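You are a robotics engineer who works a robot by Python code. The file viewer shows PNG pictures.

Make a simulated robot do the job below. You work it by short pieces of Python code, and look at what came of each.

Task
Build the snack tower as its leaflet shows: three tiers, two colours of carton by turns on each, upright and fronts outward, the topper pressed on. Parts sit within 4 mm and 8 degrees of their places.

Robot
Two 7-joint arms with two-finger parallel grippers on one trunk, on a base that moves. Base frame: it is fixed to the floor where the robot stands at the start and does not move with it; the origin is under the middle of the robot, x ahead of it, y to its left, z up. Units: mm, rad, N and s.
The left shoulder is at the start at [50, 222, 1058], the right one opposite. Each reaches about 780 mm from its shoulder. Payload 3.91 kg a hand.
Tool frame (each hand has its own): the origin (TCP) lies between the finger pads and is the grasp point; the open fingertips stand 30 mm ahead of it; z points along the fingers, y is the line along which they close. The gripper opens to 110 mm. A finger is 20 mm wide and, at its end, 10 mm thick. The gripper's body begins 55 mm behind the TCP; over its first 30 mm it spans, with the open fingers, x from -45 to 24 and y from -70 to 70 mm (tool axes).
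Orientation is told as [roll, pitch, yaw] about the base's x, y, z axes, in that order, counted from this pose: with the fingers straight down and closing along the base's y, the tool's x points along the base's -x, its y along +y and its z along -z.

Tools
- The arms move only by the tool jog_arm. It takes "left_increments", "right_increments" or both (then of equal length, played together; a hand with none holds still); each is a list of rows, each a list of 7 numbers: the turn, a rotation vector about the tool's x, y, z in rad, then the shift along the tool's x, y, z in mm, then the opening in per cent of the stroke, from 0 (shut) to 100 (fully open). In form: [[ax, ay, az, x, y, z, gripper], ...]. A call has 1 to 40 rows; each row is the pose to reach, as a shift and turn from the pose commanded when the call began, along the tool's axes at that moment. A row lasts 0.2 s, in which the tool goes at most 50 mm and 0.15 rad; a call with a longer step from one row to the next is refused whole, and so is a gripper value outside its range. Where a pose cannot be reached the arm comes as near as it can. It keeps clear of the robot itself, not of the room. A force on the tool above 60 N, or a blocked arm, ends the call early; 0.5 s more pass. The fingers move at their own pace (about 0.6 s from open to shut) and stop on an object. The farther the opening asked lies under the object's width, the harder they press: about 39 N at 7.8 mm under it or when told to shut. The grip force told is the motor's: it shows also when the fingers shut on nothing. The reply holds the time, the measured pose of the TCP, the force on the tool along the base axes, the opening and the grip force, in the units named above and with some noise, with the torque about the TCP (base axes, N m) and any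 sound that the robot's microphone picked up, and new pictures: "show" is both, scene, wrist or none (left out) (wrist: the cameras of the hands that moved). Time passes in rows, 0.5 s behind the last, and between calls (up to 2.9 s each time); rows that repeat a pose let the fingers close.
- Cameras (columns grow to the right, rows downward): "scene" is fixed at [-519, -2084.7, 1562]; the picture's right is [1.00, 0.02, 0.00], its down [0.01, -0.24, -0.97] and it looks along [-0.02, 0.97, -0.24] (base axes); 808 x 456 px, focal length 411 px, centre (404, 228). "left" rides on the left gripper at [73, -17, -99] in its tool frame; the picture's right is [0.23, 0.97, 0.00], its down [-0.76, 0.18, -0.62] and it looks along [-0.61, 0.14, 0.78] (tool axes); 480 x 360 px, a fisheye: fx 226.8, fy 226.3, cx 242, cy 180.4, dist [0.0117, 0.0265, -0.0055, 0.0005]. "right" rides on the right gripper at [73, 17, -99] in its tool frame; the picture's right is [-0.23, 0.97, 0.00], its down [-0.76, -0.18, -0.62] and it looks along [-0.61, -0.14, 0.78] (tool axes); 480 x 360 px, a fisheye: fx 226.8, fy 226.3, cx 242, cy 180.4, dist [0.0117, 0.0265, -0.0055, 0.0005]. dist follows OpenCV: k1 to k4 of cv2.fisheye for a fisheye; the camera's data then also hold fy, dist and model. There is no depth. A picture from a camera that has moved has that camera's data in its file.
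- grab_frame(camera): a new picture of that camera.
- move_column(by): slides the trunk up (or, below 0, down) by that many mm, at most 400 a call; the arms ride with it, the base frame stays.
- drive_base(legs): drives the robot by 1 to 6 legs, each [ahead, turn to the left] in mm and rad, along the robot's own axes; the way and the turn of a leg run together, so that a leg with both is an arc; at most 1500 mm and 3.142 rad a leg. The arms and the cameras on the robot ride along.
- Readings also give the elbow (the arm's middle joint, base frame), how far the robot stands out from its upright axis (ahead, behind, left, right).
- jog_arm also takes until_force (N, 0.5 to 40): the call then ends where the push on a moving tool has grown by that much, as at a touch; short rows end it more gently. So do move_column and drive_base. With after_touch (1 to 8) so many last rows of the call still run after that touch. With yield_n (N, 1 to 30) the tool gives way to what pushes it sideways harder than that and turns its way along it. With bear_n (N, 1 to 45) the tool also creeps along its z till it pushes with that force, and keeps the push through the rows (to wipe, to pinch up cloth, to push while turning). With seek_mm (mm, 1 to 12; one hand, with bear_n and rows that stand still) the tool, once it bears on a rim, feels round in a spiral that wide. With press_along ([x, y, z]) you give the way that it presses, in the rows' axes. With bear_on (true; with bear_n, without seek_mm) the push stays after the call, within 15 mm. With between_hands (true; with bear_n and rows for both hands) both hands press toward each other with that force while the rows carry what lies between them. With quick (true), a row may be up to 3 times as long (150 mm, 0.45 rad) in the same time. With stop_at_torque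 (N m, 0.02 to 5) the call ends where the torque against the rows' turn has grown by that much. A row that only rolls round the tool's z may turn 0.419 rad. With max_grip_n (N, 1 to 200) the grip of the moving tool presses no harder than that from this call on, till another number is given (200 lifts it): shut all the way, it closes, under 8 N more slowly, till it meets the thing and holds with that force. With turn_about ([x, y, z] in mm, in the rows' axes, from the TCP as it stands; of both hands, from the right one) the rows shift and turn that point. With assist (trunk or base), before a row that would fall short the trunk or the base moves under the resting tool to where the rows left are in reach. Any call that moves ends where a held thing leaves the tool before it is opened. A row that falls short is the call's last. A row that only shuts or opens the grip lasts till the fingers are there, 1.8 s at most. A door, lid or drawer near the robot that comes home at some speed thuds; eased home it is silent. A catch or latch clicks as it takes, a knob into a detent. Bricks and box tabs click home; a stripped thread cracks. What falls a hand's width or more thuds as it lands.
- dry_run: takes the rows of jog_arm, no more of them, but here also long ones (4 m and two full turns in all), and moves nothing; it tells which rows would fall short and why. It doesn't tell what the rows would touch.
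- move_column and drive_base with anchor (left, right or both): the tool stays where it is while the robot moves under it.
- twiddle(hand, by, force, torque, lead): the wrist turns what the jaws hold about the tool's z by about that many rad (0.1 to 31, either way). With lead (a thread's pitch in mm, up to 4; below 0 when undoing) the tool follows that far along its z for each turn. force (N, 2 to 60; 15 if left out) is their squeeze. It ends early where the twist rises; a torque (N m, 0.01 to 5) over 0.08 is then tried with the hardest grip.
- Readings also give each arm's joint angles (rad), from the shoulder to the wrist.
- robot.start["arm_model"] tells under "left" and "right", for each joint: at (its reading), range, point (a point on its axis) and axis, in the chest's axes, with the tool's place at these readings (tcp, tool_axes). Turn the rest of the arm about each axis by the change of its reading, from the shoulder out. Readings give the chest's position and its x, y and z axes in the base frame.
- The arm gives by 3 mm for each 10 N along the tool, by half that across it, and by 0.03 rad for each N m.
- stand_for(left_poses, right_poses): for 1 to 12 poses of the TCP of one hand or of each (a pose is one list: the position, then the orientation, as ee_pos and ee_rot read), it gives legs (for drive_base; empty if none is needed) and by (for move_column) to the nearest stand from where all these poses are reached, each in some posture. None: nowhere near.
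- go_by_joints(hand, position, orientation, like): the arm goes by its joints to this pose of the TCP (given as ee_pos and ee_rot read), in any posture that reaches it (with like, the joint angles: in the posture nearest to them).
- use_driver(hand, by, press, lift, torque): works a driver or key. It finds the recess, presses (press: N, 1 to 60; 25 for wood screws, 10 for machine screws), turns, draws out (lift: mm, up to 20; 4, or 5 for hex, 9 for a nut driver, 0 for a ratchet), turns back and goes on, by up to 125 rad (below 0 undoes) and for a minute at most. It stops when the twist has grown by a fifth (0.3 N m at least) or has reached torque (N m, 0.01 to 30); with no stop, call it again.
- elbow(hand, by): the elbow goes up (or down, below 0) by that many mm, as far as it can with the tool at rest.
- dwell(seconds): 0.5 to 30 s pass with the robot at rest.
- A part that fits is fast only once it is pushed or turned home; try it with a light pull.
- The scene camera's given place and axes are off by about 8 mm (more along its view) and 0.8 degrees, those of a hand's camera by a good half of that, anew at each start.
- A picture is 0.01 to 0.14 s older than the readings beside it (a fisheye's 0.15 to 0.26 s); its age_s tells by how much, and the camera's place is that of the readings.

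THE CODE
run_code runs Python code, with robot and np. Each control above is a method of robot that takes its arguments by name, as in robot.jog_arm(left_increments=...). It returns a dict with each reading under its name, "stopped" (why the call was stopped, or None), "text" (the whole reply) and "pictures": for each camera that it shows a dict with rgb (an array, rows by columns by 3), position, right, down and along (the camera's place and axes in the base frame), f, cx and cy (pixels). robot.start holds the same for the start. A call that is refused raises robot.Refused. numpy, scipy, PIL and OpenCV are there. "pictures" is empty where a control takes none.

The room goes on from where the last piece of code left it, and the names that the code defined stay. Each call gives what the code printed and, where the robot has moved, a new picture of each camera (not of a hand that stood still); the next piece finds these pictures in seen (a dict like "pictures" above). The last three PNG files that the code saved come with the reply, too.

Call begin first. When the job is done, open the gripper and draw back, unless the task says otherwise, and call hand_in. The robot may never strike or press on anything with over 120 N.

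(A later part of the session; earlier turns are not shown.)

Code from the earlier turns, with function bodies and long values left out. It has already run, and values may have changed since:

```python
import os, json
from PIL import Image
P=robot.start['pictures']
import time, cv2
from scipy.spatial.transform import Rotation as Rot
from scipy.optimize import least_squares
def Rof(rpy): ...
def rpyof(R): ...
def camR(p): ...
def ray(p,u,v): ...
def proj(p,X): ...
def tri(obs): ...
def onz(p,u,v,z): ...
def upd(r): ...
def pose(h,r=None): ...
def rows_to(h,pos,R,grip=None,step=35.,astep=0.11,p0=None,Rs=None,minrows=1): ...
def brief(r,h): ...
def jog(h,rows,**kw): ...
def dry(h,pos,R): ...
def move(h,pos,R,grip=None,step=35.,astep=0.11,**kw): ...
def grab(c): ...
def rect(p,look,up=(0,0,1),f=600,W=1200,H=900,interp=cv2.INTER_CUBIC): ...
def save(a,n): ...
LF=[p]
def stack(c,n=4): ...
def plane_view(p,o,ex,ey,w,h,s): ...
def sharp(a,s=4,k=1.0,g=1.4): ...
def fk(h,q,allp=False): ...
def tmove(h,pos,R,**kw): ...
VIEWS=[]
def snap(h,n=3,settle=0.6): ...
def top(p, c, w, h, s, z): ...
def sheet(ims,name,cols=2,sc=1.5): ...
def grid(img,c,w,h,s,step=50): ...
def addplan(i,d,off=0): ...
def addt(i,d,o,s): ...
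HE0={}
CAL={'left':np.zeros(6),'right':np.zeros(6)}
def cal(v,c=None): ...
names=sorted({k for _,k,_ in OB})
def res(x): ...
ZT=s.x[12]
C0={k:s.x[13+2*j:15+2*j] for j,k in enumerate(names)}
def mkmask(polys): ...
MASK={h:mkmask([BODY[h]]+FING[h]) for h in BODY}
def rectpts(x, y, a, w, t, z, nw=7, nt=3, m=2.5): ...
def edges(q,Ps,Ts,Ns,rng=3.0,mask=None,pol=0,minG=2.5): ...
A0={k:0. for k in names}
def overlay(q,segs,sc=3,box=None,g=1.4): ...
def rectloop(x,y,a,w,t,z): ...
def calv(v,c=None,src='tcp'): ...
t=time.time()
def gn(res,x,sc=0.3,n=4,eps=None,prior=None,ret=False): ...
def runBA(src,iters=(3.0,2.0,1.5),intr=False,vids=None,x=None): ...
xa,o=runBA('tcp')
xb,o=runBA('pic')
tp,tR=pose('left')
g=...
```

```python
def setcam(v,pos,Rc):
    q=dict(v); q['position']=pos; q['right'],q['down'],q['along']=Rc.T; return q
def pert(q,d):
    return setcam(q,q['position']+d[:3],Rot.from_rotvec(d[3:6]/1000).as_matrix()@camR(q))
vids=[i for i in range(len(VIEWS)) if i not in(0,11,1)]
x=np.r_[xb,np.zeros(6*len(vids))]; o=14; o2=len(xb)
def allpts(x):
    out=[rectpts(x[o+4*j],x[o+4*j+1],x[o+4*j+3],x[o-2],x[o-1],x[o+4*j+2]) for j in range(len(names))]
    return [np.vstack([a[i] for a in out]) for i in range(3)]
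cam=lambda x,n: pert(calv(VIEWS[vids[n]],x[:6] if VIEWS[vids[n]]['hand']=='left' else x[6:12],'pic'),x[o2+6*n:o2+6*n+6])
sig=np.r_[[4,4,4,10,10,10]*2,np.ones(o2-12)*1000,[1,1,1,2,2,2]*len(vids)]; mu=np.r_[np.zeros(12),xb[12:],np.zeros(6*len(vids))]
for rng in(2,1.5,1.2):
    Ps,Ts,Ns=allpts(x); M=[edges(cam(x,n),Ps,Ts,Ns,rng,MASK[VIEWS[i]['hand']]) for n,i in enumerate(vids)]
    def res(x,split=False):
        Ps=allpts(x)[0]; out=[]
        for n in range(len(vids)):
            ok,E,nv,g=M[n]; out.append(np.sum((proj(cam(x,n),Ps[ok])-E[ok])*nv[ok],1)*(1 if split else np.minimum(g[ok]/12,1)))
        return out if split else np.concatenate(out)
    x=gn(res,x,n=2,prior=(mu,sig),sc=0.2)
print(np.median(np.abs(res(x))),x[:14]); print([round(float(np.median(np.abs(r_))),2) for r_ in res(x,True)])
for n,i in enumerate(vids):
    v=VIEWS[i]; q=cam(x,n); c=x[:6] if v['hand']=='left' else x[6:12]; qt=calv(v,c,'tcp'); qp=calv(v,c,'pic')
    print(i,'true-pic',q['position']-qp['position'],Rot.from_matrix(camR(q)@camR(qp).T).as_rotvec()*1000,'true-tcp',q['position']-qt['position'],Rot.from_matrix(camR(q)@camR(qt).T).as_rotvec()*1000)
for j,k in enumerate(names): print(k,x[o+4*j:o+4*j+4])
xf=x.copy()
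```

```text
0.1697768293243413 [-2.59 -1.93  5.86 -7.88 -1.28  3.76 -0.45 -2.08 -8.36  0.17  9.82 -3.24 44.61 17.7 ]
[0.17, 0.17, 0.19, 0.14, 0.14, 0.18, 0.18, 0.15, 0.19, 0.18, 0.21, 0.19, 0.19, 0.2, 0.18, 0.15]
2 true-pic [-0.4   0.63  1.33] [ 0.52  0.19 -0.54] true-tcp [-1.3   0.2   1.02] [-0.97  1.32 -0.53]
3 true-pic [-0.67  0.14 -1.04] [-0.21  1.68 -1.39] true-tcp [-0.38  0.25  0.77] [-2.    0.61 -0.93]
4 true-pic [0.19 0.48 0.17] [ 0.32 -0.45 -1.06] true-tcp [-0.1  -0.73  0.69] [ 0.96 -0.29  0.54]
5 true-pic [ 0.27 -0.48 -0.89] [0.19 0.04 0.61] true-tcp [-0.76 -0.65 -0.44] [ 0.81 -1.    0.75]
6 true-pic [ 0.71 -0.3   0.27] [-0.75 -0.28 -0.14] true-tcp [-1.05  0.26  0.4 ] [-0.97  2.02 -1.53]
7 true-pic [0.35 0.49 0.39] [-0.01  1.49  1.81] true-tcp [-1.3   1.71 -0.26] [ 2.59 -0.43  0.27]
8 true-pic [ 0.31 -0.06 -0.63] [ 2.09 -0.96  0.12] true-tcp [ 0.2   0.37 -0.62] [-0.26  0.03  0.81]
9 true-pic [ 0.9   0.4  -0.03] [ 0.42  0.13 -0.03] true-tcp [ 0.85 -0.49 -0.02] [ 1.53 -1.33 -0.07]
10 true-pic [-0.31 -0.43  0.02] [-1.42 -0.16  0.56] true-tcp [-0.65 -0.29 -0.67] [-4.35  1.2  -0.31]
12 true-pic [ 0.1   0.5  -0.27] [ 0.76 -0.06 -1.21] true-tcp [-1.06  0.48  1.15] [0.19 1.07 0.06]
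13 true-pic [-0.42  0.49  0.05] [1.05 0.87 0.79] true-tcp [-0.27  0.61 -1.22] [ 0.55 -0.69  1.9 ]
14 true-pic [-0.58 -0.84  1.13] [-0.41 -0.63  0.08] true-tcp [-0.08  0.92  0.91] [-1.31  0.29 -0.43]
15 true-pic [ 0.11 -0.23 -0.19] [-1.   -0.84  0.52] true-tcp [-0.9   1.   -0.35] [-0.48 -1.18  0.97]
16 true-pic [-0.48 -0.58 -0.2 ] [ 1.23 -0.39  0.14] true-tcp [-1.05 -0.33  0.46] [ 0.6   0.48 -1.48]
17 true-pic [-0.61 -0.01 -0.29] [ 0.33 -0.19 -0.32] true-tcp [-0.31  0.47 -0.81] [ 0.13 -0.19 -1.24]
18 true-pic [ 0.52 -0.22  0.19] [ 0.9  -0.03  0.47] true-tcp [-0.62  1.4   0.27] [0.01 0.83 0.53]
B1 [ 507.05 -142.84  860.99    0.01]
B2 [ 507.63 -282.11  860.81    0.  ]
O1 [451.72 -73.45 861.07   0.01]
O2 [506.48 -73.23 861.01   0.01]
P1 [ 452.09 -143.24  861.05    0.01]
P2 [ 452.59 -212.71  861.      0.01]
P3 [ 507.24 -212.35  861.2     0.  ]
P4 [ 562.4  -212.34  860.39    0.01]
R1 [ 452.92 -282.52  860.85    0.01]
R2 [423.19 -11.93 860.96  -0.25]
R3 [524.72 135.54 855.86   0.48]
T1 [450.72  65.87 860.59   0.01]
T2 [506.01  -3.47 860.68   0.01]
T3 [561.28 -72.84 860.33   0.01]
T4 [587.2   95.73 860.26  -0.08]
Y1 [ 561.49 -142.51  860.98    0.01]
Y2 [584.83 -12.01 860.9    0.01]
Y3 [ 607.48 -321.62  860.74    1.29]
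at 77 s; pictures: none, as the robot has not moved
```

```python
CAL['left']=xf[:6].copy(); CAL['right']=xf[6:12].copy()
CART={k:xf[14+4*j:18+4*j].copy() for j,k in enumerate(names)}
VC={i:cam(xf,n) for n,i in enumerate(vids)}
for i in(0,1,11): VC[i]=cal(VIEWS[i])
def loadp(n,h):
    j=json.load(open('pics/%s_%s.json'%(n,h))); q={k:(np.array(v) if isinstance(v,list) else v) for k,v in j.items()}; q['rgb']=np.array(Image.open('pics/%s_%s.png'%(n,h)).convert('RGB')); q['hand']=h; return q
fs=sorted(os.listdir('pics')); print([f for f in fs if f.endswith('left.json')][:14])
for f in [f for f in fs if f.endswith('left.json')][:8]: print(f,open('pics/'+f).read()[:200])
def fingers(v,gap=None,th=10):
    g=(v['gap'] if gap is None else gap)/2; out=[]
    for s_ in(1,-1):
        out.append([[10,s_*g,0],[10,s_*g,30],[-10,s_*g,30],[-10,s_*g,0]]); out.append([[10,s_*g,30],[10,s_*(g+th),30],[10,s_*(g+th),10]])
    return out
def toolcam(h,v):
    t0,Rh=HE0[h]; return cal(setcam(v,t0,Rh))
sheet([overlay(toolcam(VIEWS[i]['hand'],VIEWS[i]),fingers(VIEWS[i]),sc=5,box=(100,90,400,250),g=2.2) for i in(2,17)],'a.png',cols=1,sc=1)
```

```text
['000_left.json', '001_left.json', '005_left.json', '007_left.json', '008_left.json', '011_left.json', '012_left.json', '015_left.json', '019_left.json', '022_left.json', '023_left.json', '024_left.json', '025_left.json', '026_left.json']
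000_left.json {"position": [298.5, 141.3, 1133.9], "right": [-0.2269, 0.9739, 0.0007], "down": [0.7618, 0.1771, 0.6232], "along": [0.6067, 0.1419, -0.7821], "f": 226.8, "cx": 242.0, "cy": 180.4, "fy": 226.3, "dist"
001_left.json {"position": [298.5, 141.3, 1133.9], "right": [-0.2269, 0.9739, 0.0007], "down": [0.7618, 0.1771, 0.6232], "along": [0.6067, 0.1419, -0.7821], "f": 226.8, "cx": 242.0, "cy": 180.4, "fy": 226.3, "dist"
005_left.json {"position": [298.5, 141.2, 1133.9], "right": [-0.2268, 0.974, 0.0006], "down": [0.7617, 0.177, 0.6232], "along": [0.6068, 0.1418, -0.7821], "f": 226.8, "cx": 242.0, "cy": 180.4, "fy": 226.3, "dist": 
007_left.json {"position": [369.8, 279.3, 1216.0], "right": [-0.3597, 0.9093, -0.2093], "down": [-0.347, 0.0779, 0.9346], "along": [0.8662, 0.4088, 0.2875], "f": 226.8, "cx": 242.0, "cy": 180.4, "fy": 226.3, "dist"
008_left.json {"position": [369.8, 279.3, 1216.0], "right": [-0.3597, 0.9093, -0.2093], "down": [-0.347, 0.0779, 0.9346], "along": [0.8662, 0.4088, 0.2875], "f": 226.8, "cx": 242.0, "cy": 180.4, "fy": 226.3, "dist"
011_left.json {"position": [510.2, 353.1, 1346.0], "right": [-0.1627, 0.9607, -0.2247], "down": [-0.3559, 0.1552, 0.9215], "along": [0.9203, 0.2299, 0.3166], "f": 226.8, "cx": 242.0, "cy": 180.4, "fy": 226.3, "dist
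012_left.json {"position": [510.2, 353.1, 1346.0], "right": [-0.1627, 0.9607, -0.2247], "down": [-0.3559, 0.1552, 0.9215], "along": [0.9203, 0.2299, 0.3166], "f": 226.8, "cx": 242.0, "cy": 180.4, "fy": 226.3, "dist
015_left.json {"position": [511.3, 352.7, 1464.4], "right": [-0.1613, 0.9613, -0.2233], "down": [-0.3542, 0.1548, 0.9223], "along": [0.9211, 0.2278, 0.3155], "f": 226.8, "cx": 242.0, "cy": 180.4, "fy": 226.3, "dist
at 77 s; pictures: a.png
```

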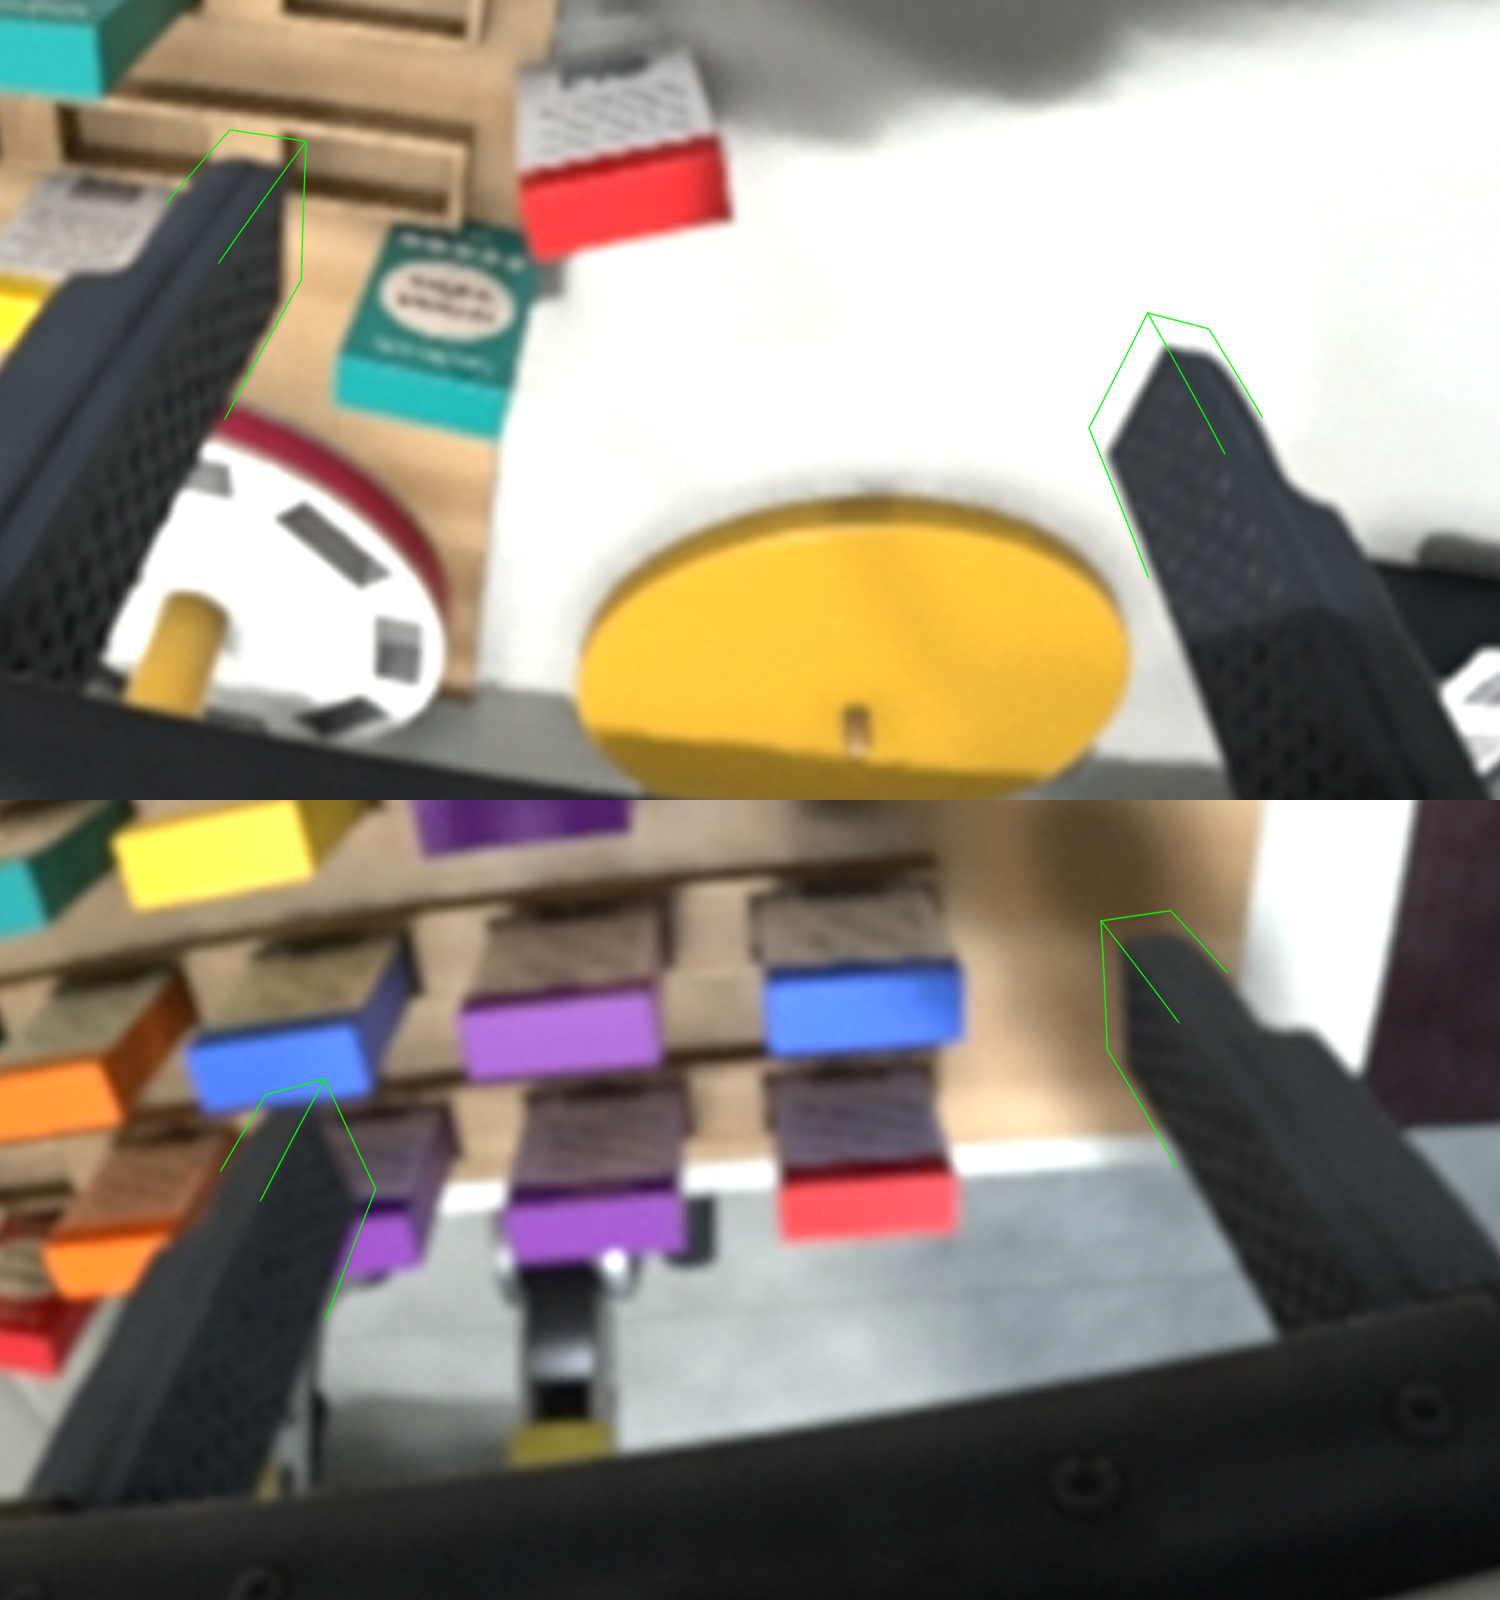

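```python
FC={'left':[((10,-55,30),(283,168)),((-10,-55,30),(281,303)),((10,55,30),(1167,348)),((-10,55,30),(1108,455))],
    'right':[((10,-55,30),(305,310)),((-10,-55,30),(353,402)),((10,55,30),(1126,138)),((-10,55,30),(1128,262))]}
for h,i in(('left',2),('right',17)):
    q=toolcam(h,VIEWS[i])
    for X,uv in FC[h]:
        o_,d=ray(q,100+(uv[0]+.5)/5-.5,90+(uv[1]+.5)/5-.5); print(h,X,o_+d*(X[1]-o_[1])/d[1])
a=cal(loadp('008','left')); b=cal(loadp('012','left')); c_=cal(dict(LF[1],hand='left'))
print('shelf corner',tri([(a,326,110),(b,425,26)]),tri([(a,326,115),(b,424,31)]))
print('leaflet BL',tri([(a,320,115),(b,417,33),(c_,479,120)]))
print('leaflet BR',tri([(a,84,70),(c_,122,-2)]))
def readings(r,h):
    return dict(tcp=np.array(r[h+'_ee_pos']),R=Rof(r[h+'_ee_rot']))
def best(r,h):
    p1,R1=pose(h,r); p_,R_=fk(h,r[h+'_joint angles']); C=np.array(r['chest axes']).T
    p2=C@p_+r['chest position']; U,_,Vt=np.linalg.svd(C@R_); return p1,R1,p2,U@Vt
tmove('left',[500,330,900],Rof([0,0,0]))
tmove('left',[500,330,830],Rof([0,0,0]))
r=jog('left',[[0,0,0,0,0,3*(i+1),100] for i in range(16)],until_force=3); brief(r,'left'); print(r['text'])
```

```text
left (10, -55, 30) [ 10.32 -55.    21.46]
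left (-10, -55, 30) [ -8.47 -55.    21.71]
left (10, 55, 30) [ 9.89 55.   21.67]
left (-10, 55, 30) [-8.54 55.   22.07]
right (10, -55, 30) [ 10.42 -55.    20.64]
right (-10, -55, 30) [ -6.36 -55.    21.61]
right (10, 55, 30) [12.28 55.   18.69]
right (-10, 55, 30) [-6.3  55.   19.59]
shelf corner (array([ 721.68,  588.26, 1174.88]), [array([0.2, 0.1]), array([-0.4, -0.2])]) (array([ 719.32,  587.23, 1184.35]), [array([-0.5, -0.3]), array([0.7, 0.4])])
leaflet BL (array([ 733.2 ,  585.5 , 1186.25]), [array([ 0.2, -0.4]), array([-1.4,  0.4]), array([1.1, 0.3])])
leaflet BR (array([ 740.86,  161.22, 1187.79]), [array([ 0.3, -0.1]), array([-0.5,  0.2])])
left pos [500.8, 330.0, 899.1] rot [0.002, 0.004, 0.0] F [0.9, -0.4, 0.0] gap 109.8 gf 0.1 stop None | 
left pos [499.2, 328.9, 829.3] rot [0.002, -0.005, -0.003] F [-0.1, -0.1, 0.7] gap 109.8 gf 0.0 stop None | 
left pos [499.2, 329.2, 809.9] rot [0.002, -0.005, -0.003] F [-0.2, 0.2, 0.5] gap 109.8 gf 0.0 stop stopped in row 9 (left hand): the force on the tool changed by as much as was asked; the commanded pose now lies on the row's line, as far along as the tool got | 
clock: 81.7
left_ee_pos: [499.2, 329.2, 809.9]
left_ee_rot: [0.002, -0.005, -0.003]
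left_contact_force: [-0.2, 0.2, 0.5]
left_moment: [-0.02, 0.02, 0.0]
left_finger_gap: 109.8
left_grasp_force: 0.0
left_joint angles: [1.524, 0.881, -1.908, 1.381, -1.532, 1.196, -2.648]
left_elbow: [253.2, 437.5, 1103.9]
right_ee_pos: [380.7, -350.4, 1031.5]
right_ee_rot: [-0.002, 0.006, -0.2]
right_contact_force: [-0.1, -0.7, -0.7]
right_moment: [0.0, 0.01, -0.01]
right_finger_gap: 110.1
right_grasp_force: 0.1
right_joint angles: [2.145, 1.274, -1.899, 1.913, -1.34, 1.731, -2.311]
right_elbow: [142.5, -500.9, 1173.1]
left joints allow a turn about the tool's z of: [0.349, -5.585]
trunk travel left (down, up): [-362.0, 121.0]
robot x, y, heading: [0.8, -0.8, 0.0]
stands out: [546.0, 293.0, 507.0, 567.0]
chest position: [-0.9, -0.2, 1120.1]
chest axes: [[1.0, 0.0, 0.0001], [0.0, 1.0, 0.0], [-0.0001, 0.0, 1.0]]
stopped in row 9 (left hand): the force on the tool changed by as much as was asked; the commanded pose now lies on the row's line, as far along as the tool got
at 82 s; pictures: scene, left
```

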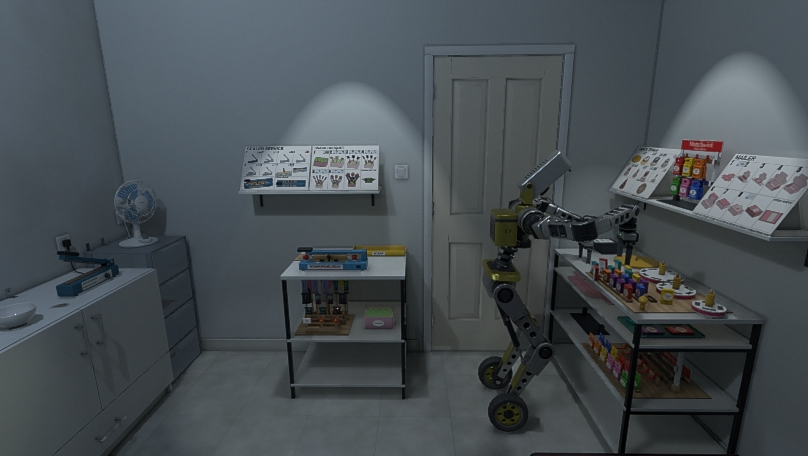

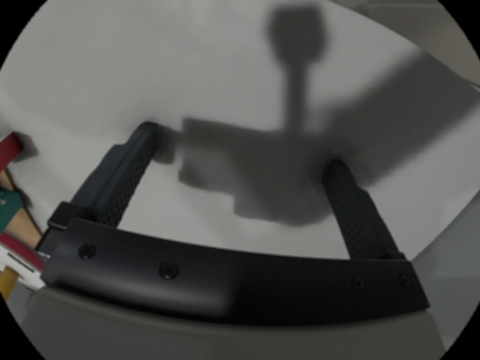

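```python
print(best(r,'left')[0],best(r,'left')[2])
r=upd(robot.dwell(seconds=0.6)); print(r['left_mean force'])
r=jog('left',[[0,0,0,0,0,1.5,100]]*4); print(r['left_ee_pos'],r['left_mean force'] if 'left_mean force' in r else r['left_contact_force'],best(r,'left')[2])
tmove('left',[500,330,900],Rof([0,0,0]))
f=lambda u,v:((u+.5)/1.5-.5,(v+.5)/1.5-.5)
print('board corner',tri([(VC[2],*f(336,35)),(VC[3],*f(475,73)),(VC[4],*f(586,36)),(VC[5],*f(323,18)),(VC[10],*f(296,218))]))
print('table RF',tri([(VC[4],*f(16,112)),(VC[12],163/1.25,72/1.25),(VC[13],78/1.25,117/1.25),(VC[18],459/1.25,74/1.25),(VC[15],200/1.25,275/1.25)]))
```

```text
[499.2 329.2 809.9] [498.92 329.43 810.14]
[-0.34, -0.17, 0.73]
[499.3, 329.5, 809.8] [-0.62, -0.6, 3.42] [500.16 329.89 811.08]
left pos [501.6, 329.9, 898.6] rot [0.002, 0.003, -0.001] F [0.5, -0.5, 0.6] gap 109.8 gf 0.1 stop None | 
board corner (array([421.23, 110.67, 787.87]), [array([-0.4,  0.3]), array([-0.6,  0.9]), array([-0.6,  0.4]), array([-0.7, -0.5]), array([-1.4, -0.3])])
table RF (array([ 410.48, -461.  ,  785.73]), [array([-0.9,  1.5]), array([-1. ,  0.3]), array([ 0.2, -0.9]), array([-0.3,  0.2]), array([ 0.2, -1.1])])
at 84 s; pictures: scene, left
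```

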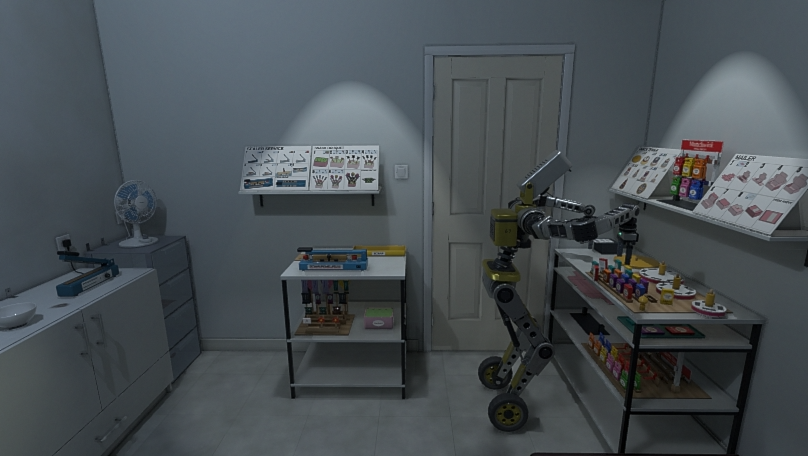

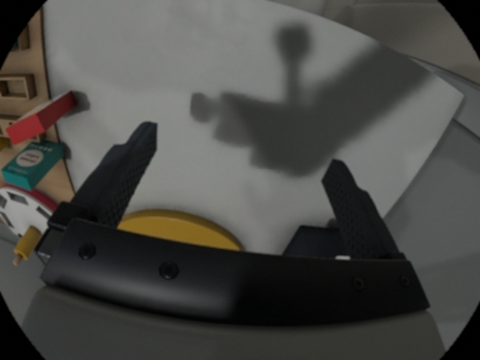

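```python
DZ=8.0
CAL['left'][2]+=DZ; CAL['right'][2]+=DZ
for i in VC: VC[i]=setcam(VC[i],VC[i]['position']+VIEWS[i]['R']@[0,0,DZ],camR(VC[i]))
for k in CART: CART[k][2]-=DZ
print('pin1',tri([(VC[4],*f(436,914-540)),(VC[5],*f(1162-720,916-540)),(VC[7],*f(782-720,266))]))
c=[790,-190]
sheet([grid(top(VC[i],c,660,280,2,805)*1.2,c,660,280,2) for i in (4,16,18)],'a.png',cols=1,sc=1)
```

```text
pin1 (array([770.14,  -1.64, 875.76]), [array([ 0.4, -0.1]), array([-0.1,  0.2]), array([-0.2, -0.4])])
at 84 s; pictures: a.png
```

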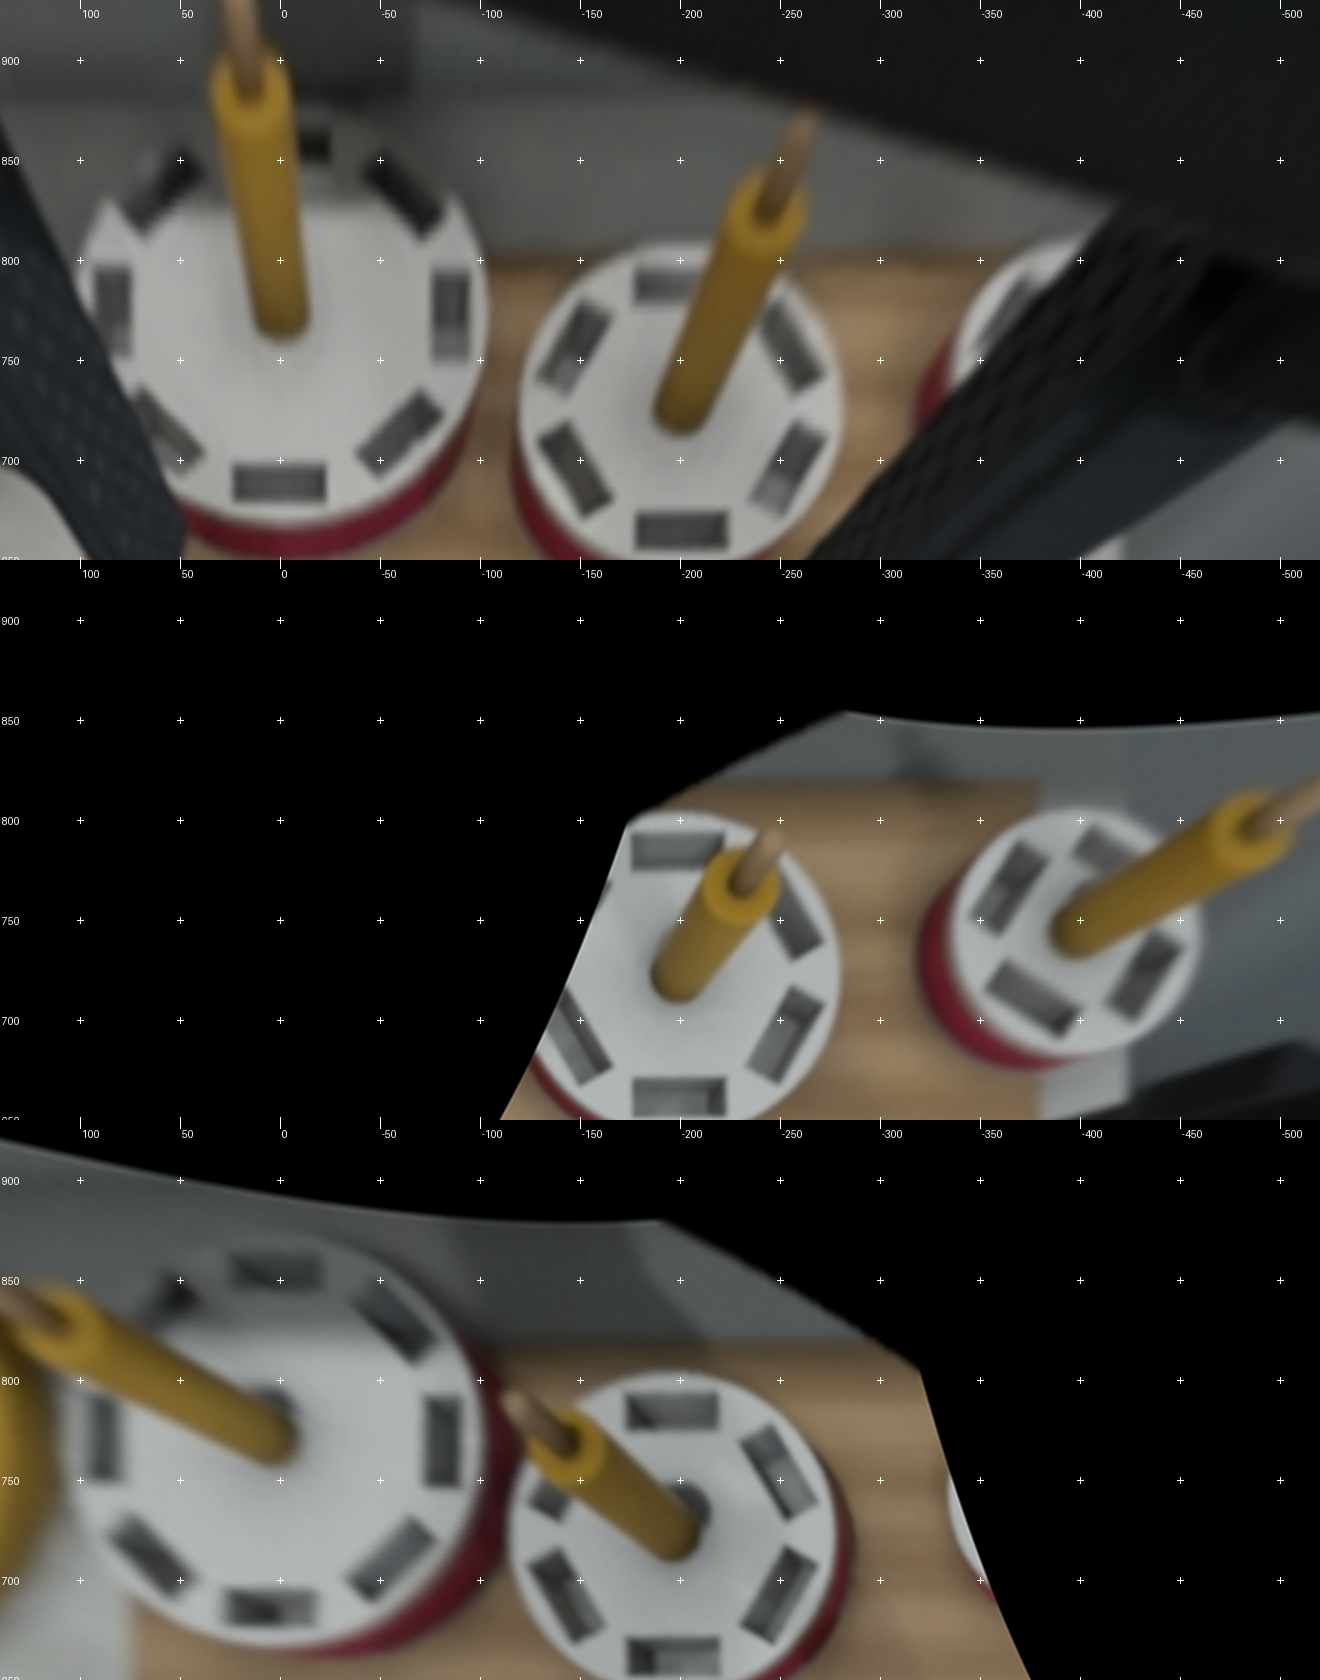

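```python
TG={1:dict(n=8,r=85.,R=103.,w=47.,t=19.5),2:dict(n=6,r=61.,R=81.,w=47.,t=19.5),3:dict(n=4,r=41.,R=62.,w=47.,t=19.5)}
TP={1:np.array([771,0,804,0.]),2:np.array([723,-199,804,0.]),3:np.array([743,-398,804,-0.55])}
def circpts(x,y,z,R,n=48,a0=0):
    a=np.arange(n)*2*np.pi/n+a0; N=np.c_[np.cos(a),np.sin(a),0*a]
    return np.array([x,y,z])+R*N,np.c_[-np.sin(a),np.cos(a),0*a],N
def circloop(x,y,z,R): 
    p=circpts(x,y,z,R,60)[0]; return np.vstack([p,p[:1]])
def tierpts(tp,g,skip=()):
    out=[]
    for i in range(g['n']):
        if i in skip: continue
        a=tp[3]+2*np.pi*i/g['n']; out.append(rectpts(tp[0]+g['r']*np.cos(a),tp[1]+g['r']*np.sin(a),a,g['w'],g['t'],tp[2]))
    return [np.vstack([a[i] for a in out]) for i in range(3)]
def tierloops(tp,g):
    return [rectloop(tp[0]+g['r']*np.cos(a),tp[1]+g['r']*np.sin(a),a,g['w'],g['t'],tp[2]) for a in tp[3]+2*np.pi*np.arange(g['n'])/g['n']]+[circloop(*tp[:3],g['R'])]
def occ_cyl(q,Ps,x,y,z0,z1,R):
    o=q['position']; d=Ps-o; dxy=d[:,:2]; t=np.clip(((np.array([x,y])-o[:2])@dxy.T)/np.sum(dxy**2,1),0,1)
    ta=np.clip((z1-o[2])/d[:,2],0,1); tb=np.clip((z0-o[2])/d[:,2],0,1); t=np.clip(t,np.minimum(ta,tb),np.maximum(ta,tb))
    return np.linalg.norm(o[:2]+dxy*t[:,None]-[x,y],axis=1)<R
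for k in(1,2,3):
    x=np.r_[TP[k],TG[k]['r'],TG[k]['w'],TG[k]['t'],TG[k]['R']]
    G=lambda x:dict(n=TG[k]['n'],r=x[4],w=x[5],t=x[6],R=x[7])
    def pts(x):
        a=tierpts(x,G(x)); b=circpts(*x[:3],x[7]); return [np.vstack([u,v]) for u,v in zip(a,b)]
    for rng in(3,2,1.5,1.2):
        Ps,Ts,Ns=pts(x); M={}
        for i in VC:
            m1=edges(VC[i],Ps[:-48],Ts[:-48],Ns[:-48],rng,MASK[VIEWS[i]['hand']],pol=1,minG=8); m2=edges(VC[i],Ps[-48:],Ts[-48:],Ns[-48:],rng,MASK[VIEWS[i]['hand']],pol=-1,minG=8)
            m=[np.concatenate([u,v]) for u,v in zip(m1,m2)]; m[0]&=~occ_cyl(VC[i],Ps,x[0],x[1],x[2],x[2]+80,17)&(np.linalg.norm(Ps-VC[i]['position'],axis=1)<480); M[i]=m
        def res(x):
            Ps=pts(x)[0]; return np.concatenate([np.sum((proj(VC[i],Ps[m[0]])-m[1][m[0]])*m[2][m[0]],1) for i,m in M.items()])
        x=gn(res,x,n=2)
    print(k,x,len(res(x)),np.median(np.abs(res(x)))); TP[k]=x[:4].copy(); TG[k]=G(x)
x=np.array([795,277,792,126.])
for rng in(6,4,2,1.5):
    Ps,Ts,Ns=circpts(*x,n=90); M={i:edges(VC[i],Ps,Ts,Ns,rng,MASK[VIEWS[i]['hand']],minG=6) for i in (0,1,2,3,4,5,8,11,13)}
    for i in M: M[i][0][:]&=np.sum((VC[i]['position']-Ps)*Ns,1)<0
    def res(x):
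        Ps=circpts(*x,n=90)[0]; return np.concatenate([np.sum((proj(VC[i],Ps[m[0]])-m[1][m[0]])*m[2][m[0]],1) for i,m in M.items()])
    x=gn(res,x,n=2)
print('base',x,len(res(x)),np.median(np.abs(res(x)))); BASE0=x.copy()
segs=sum([tierloops(TP[k],TG[k])+[circloop(*TP[k][:2],TP[k][2]+58,13.5),circloop(*TP[k][:2],TP[k][2]+74,5)] for k in TP],[])+[circloop(*x),circloop(*x[:2],780,x[3]),circloop(*x[:2],x[2]+16,5)]
save(np.vstack([overlay(VC[10],segs,sc=4,box=(240,0,480,280),g=1.3)[:,:960],overlay(VC[0],segs,sc=4,box=(0,0,240,140),g=1.3)]),'a.png')
save(overlay(VC[16],segs,sc=5,box=(280,0,480,200),g=1.3),'b.png')
```

```text
1 [767.94  -0.9  807.68  -0.01  83.47  46.14  19.1  102.45] 1044 0.20100633196992204
2 [ 721.37 -198.27  807.55    0.01   60.68   46.08   19.17   80.28] 948 0.18989960132443856
3 [ 742.52 -395.5   807.13   -0.57   39.81   45.9    18.68   61.13] 158 0.15578377780358055
base [783.39 276.47 793.73 119.39] 277 0.1996008215486101
at 84 s; pictures: a.png, b.png
```

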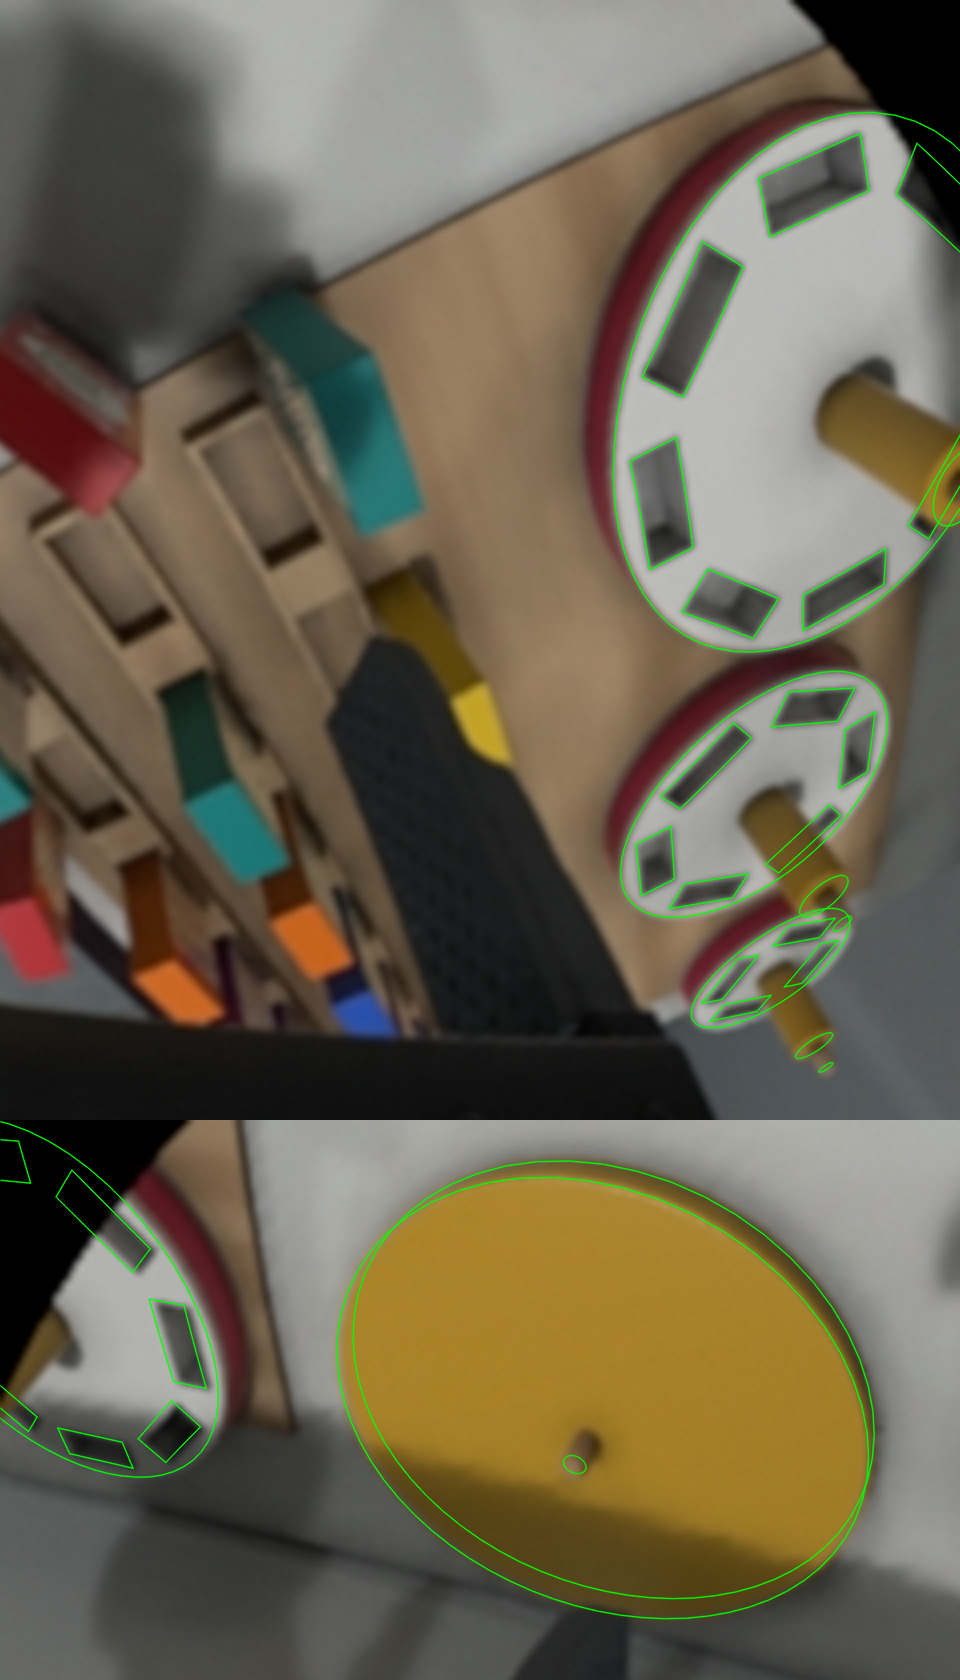

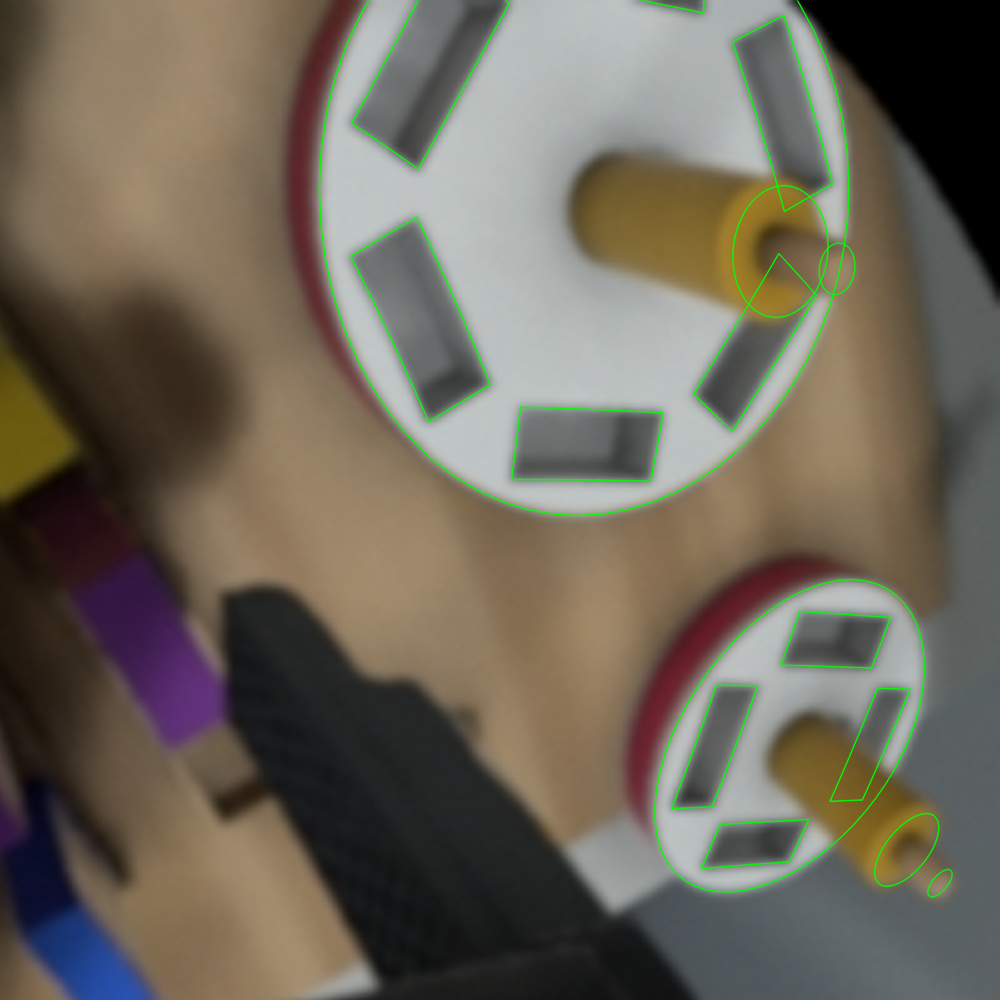

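```python
print(tri([(VC[15],146/1.25,112/1.25),(VC[5],*f(108,56))]))
for z in(0,400,450,600): print(z,onz(VC[15],146/1.25,112/1.25,z),onz(VC[5],*f(108,56),z),onz(cal(dict(P['right'],hand='right')),26,199,z),onz(cal(dict(P['right'],hand='right')),150,0,z))
S=seen['scene']; save(cv2.resize(S['rgb'][250:456,430:808].astype(np.float32)*2,None,fx=3.5,fy=3.5,interpolation=cv2.INTER_CUBIC),'a.png')
save(cv2.resize(VIEWS[15]['rgb']*2.2,None,fx=3,fy=3,interpolation=cv2.INTER_CUBIC),'b.png')
save(cv2.resize(VIEWS[5]['rgb']*2.2,None,fx=3,fy=3,interpolation=cv2.INTER_CUBIC),'c.png')
```

```text
(array([  -3.54, -485.66,  130.75]), [array([0., 0.]), array([-0., -0.])])
0 [ -66.38 -541.61    0.  ] [ -65.14 -574.32    0.  ] [  998.17 -2617.3      0.  ] [  35.4  -518.51    0.  ]
400 [ 125.78 -370.45  400.  ] [ 123.39 -303.05  400.  ] [  773.65 -1803.93   400.  ] [ 124.01 -387.76  400.  ]
450 [ 149.8  -349.06  450.  ] [ 146.95 -269.14  450.  ] [  745.59 -1702.26   450.  ] [ 135.09 -371.41  450.  ]
600 [ 221.86 -284.87  600.  ] [ 217.65 -167.42  600.  ] [  661.39 -1397.25   600.  ] [ 168.32 -322.38  600.  ]
at 84 s; pictures: a.png, b.png, c.png
```

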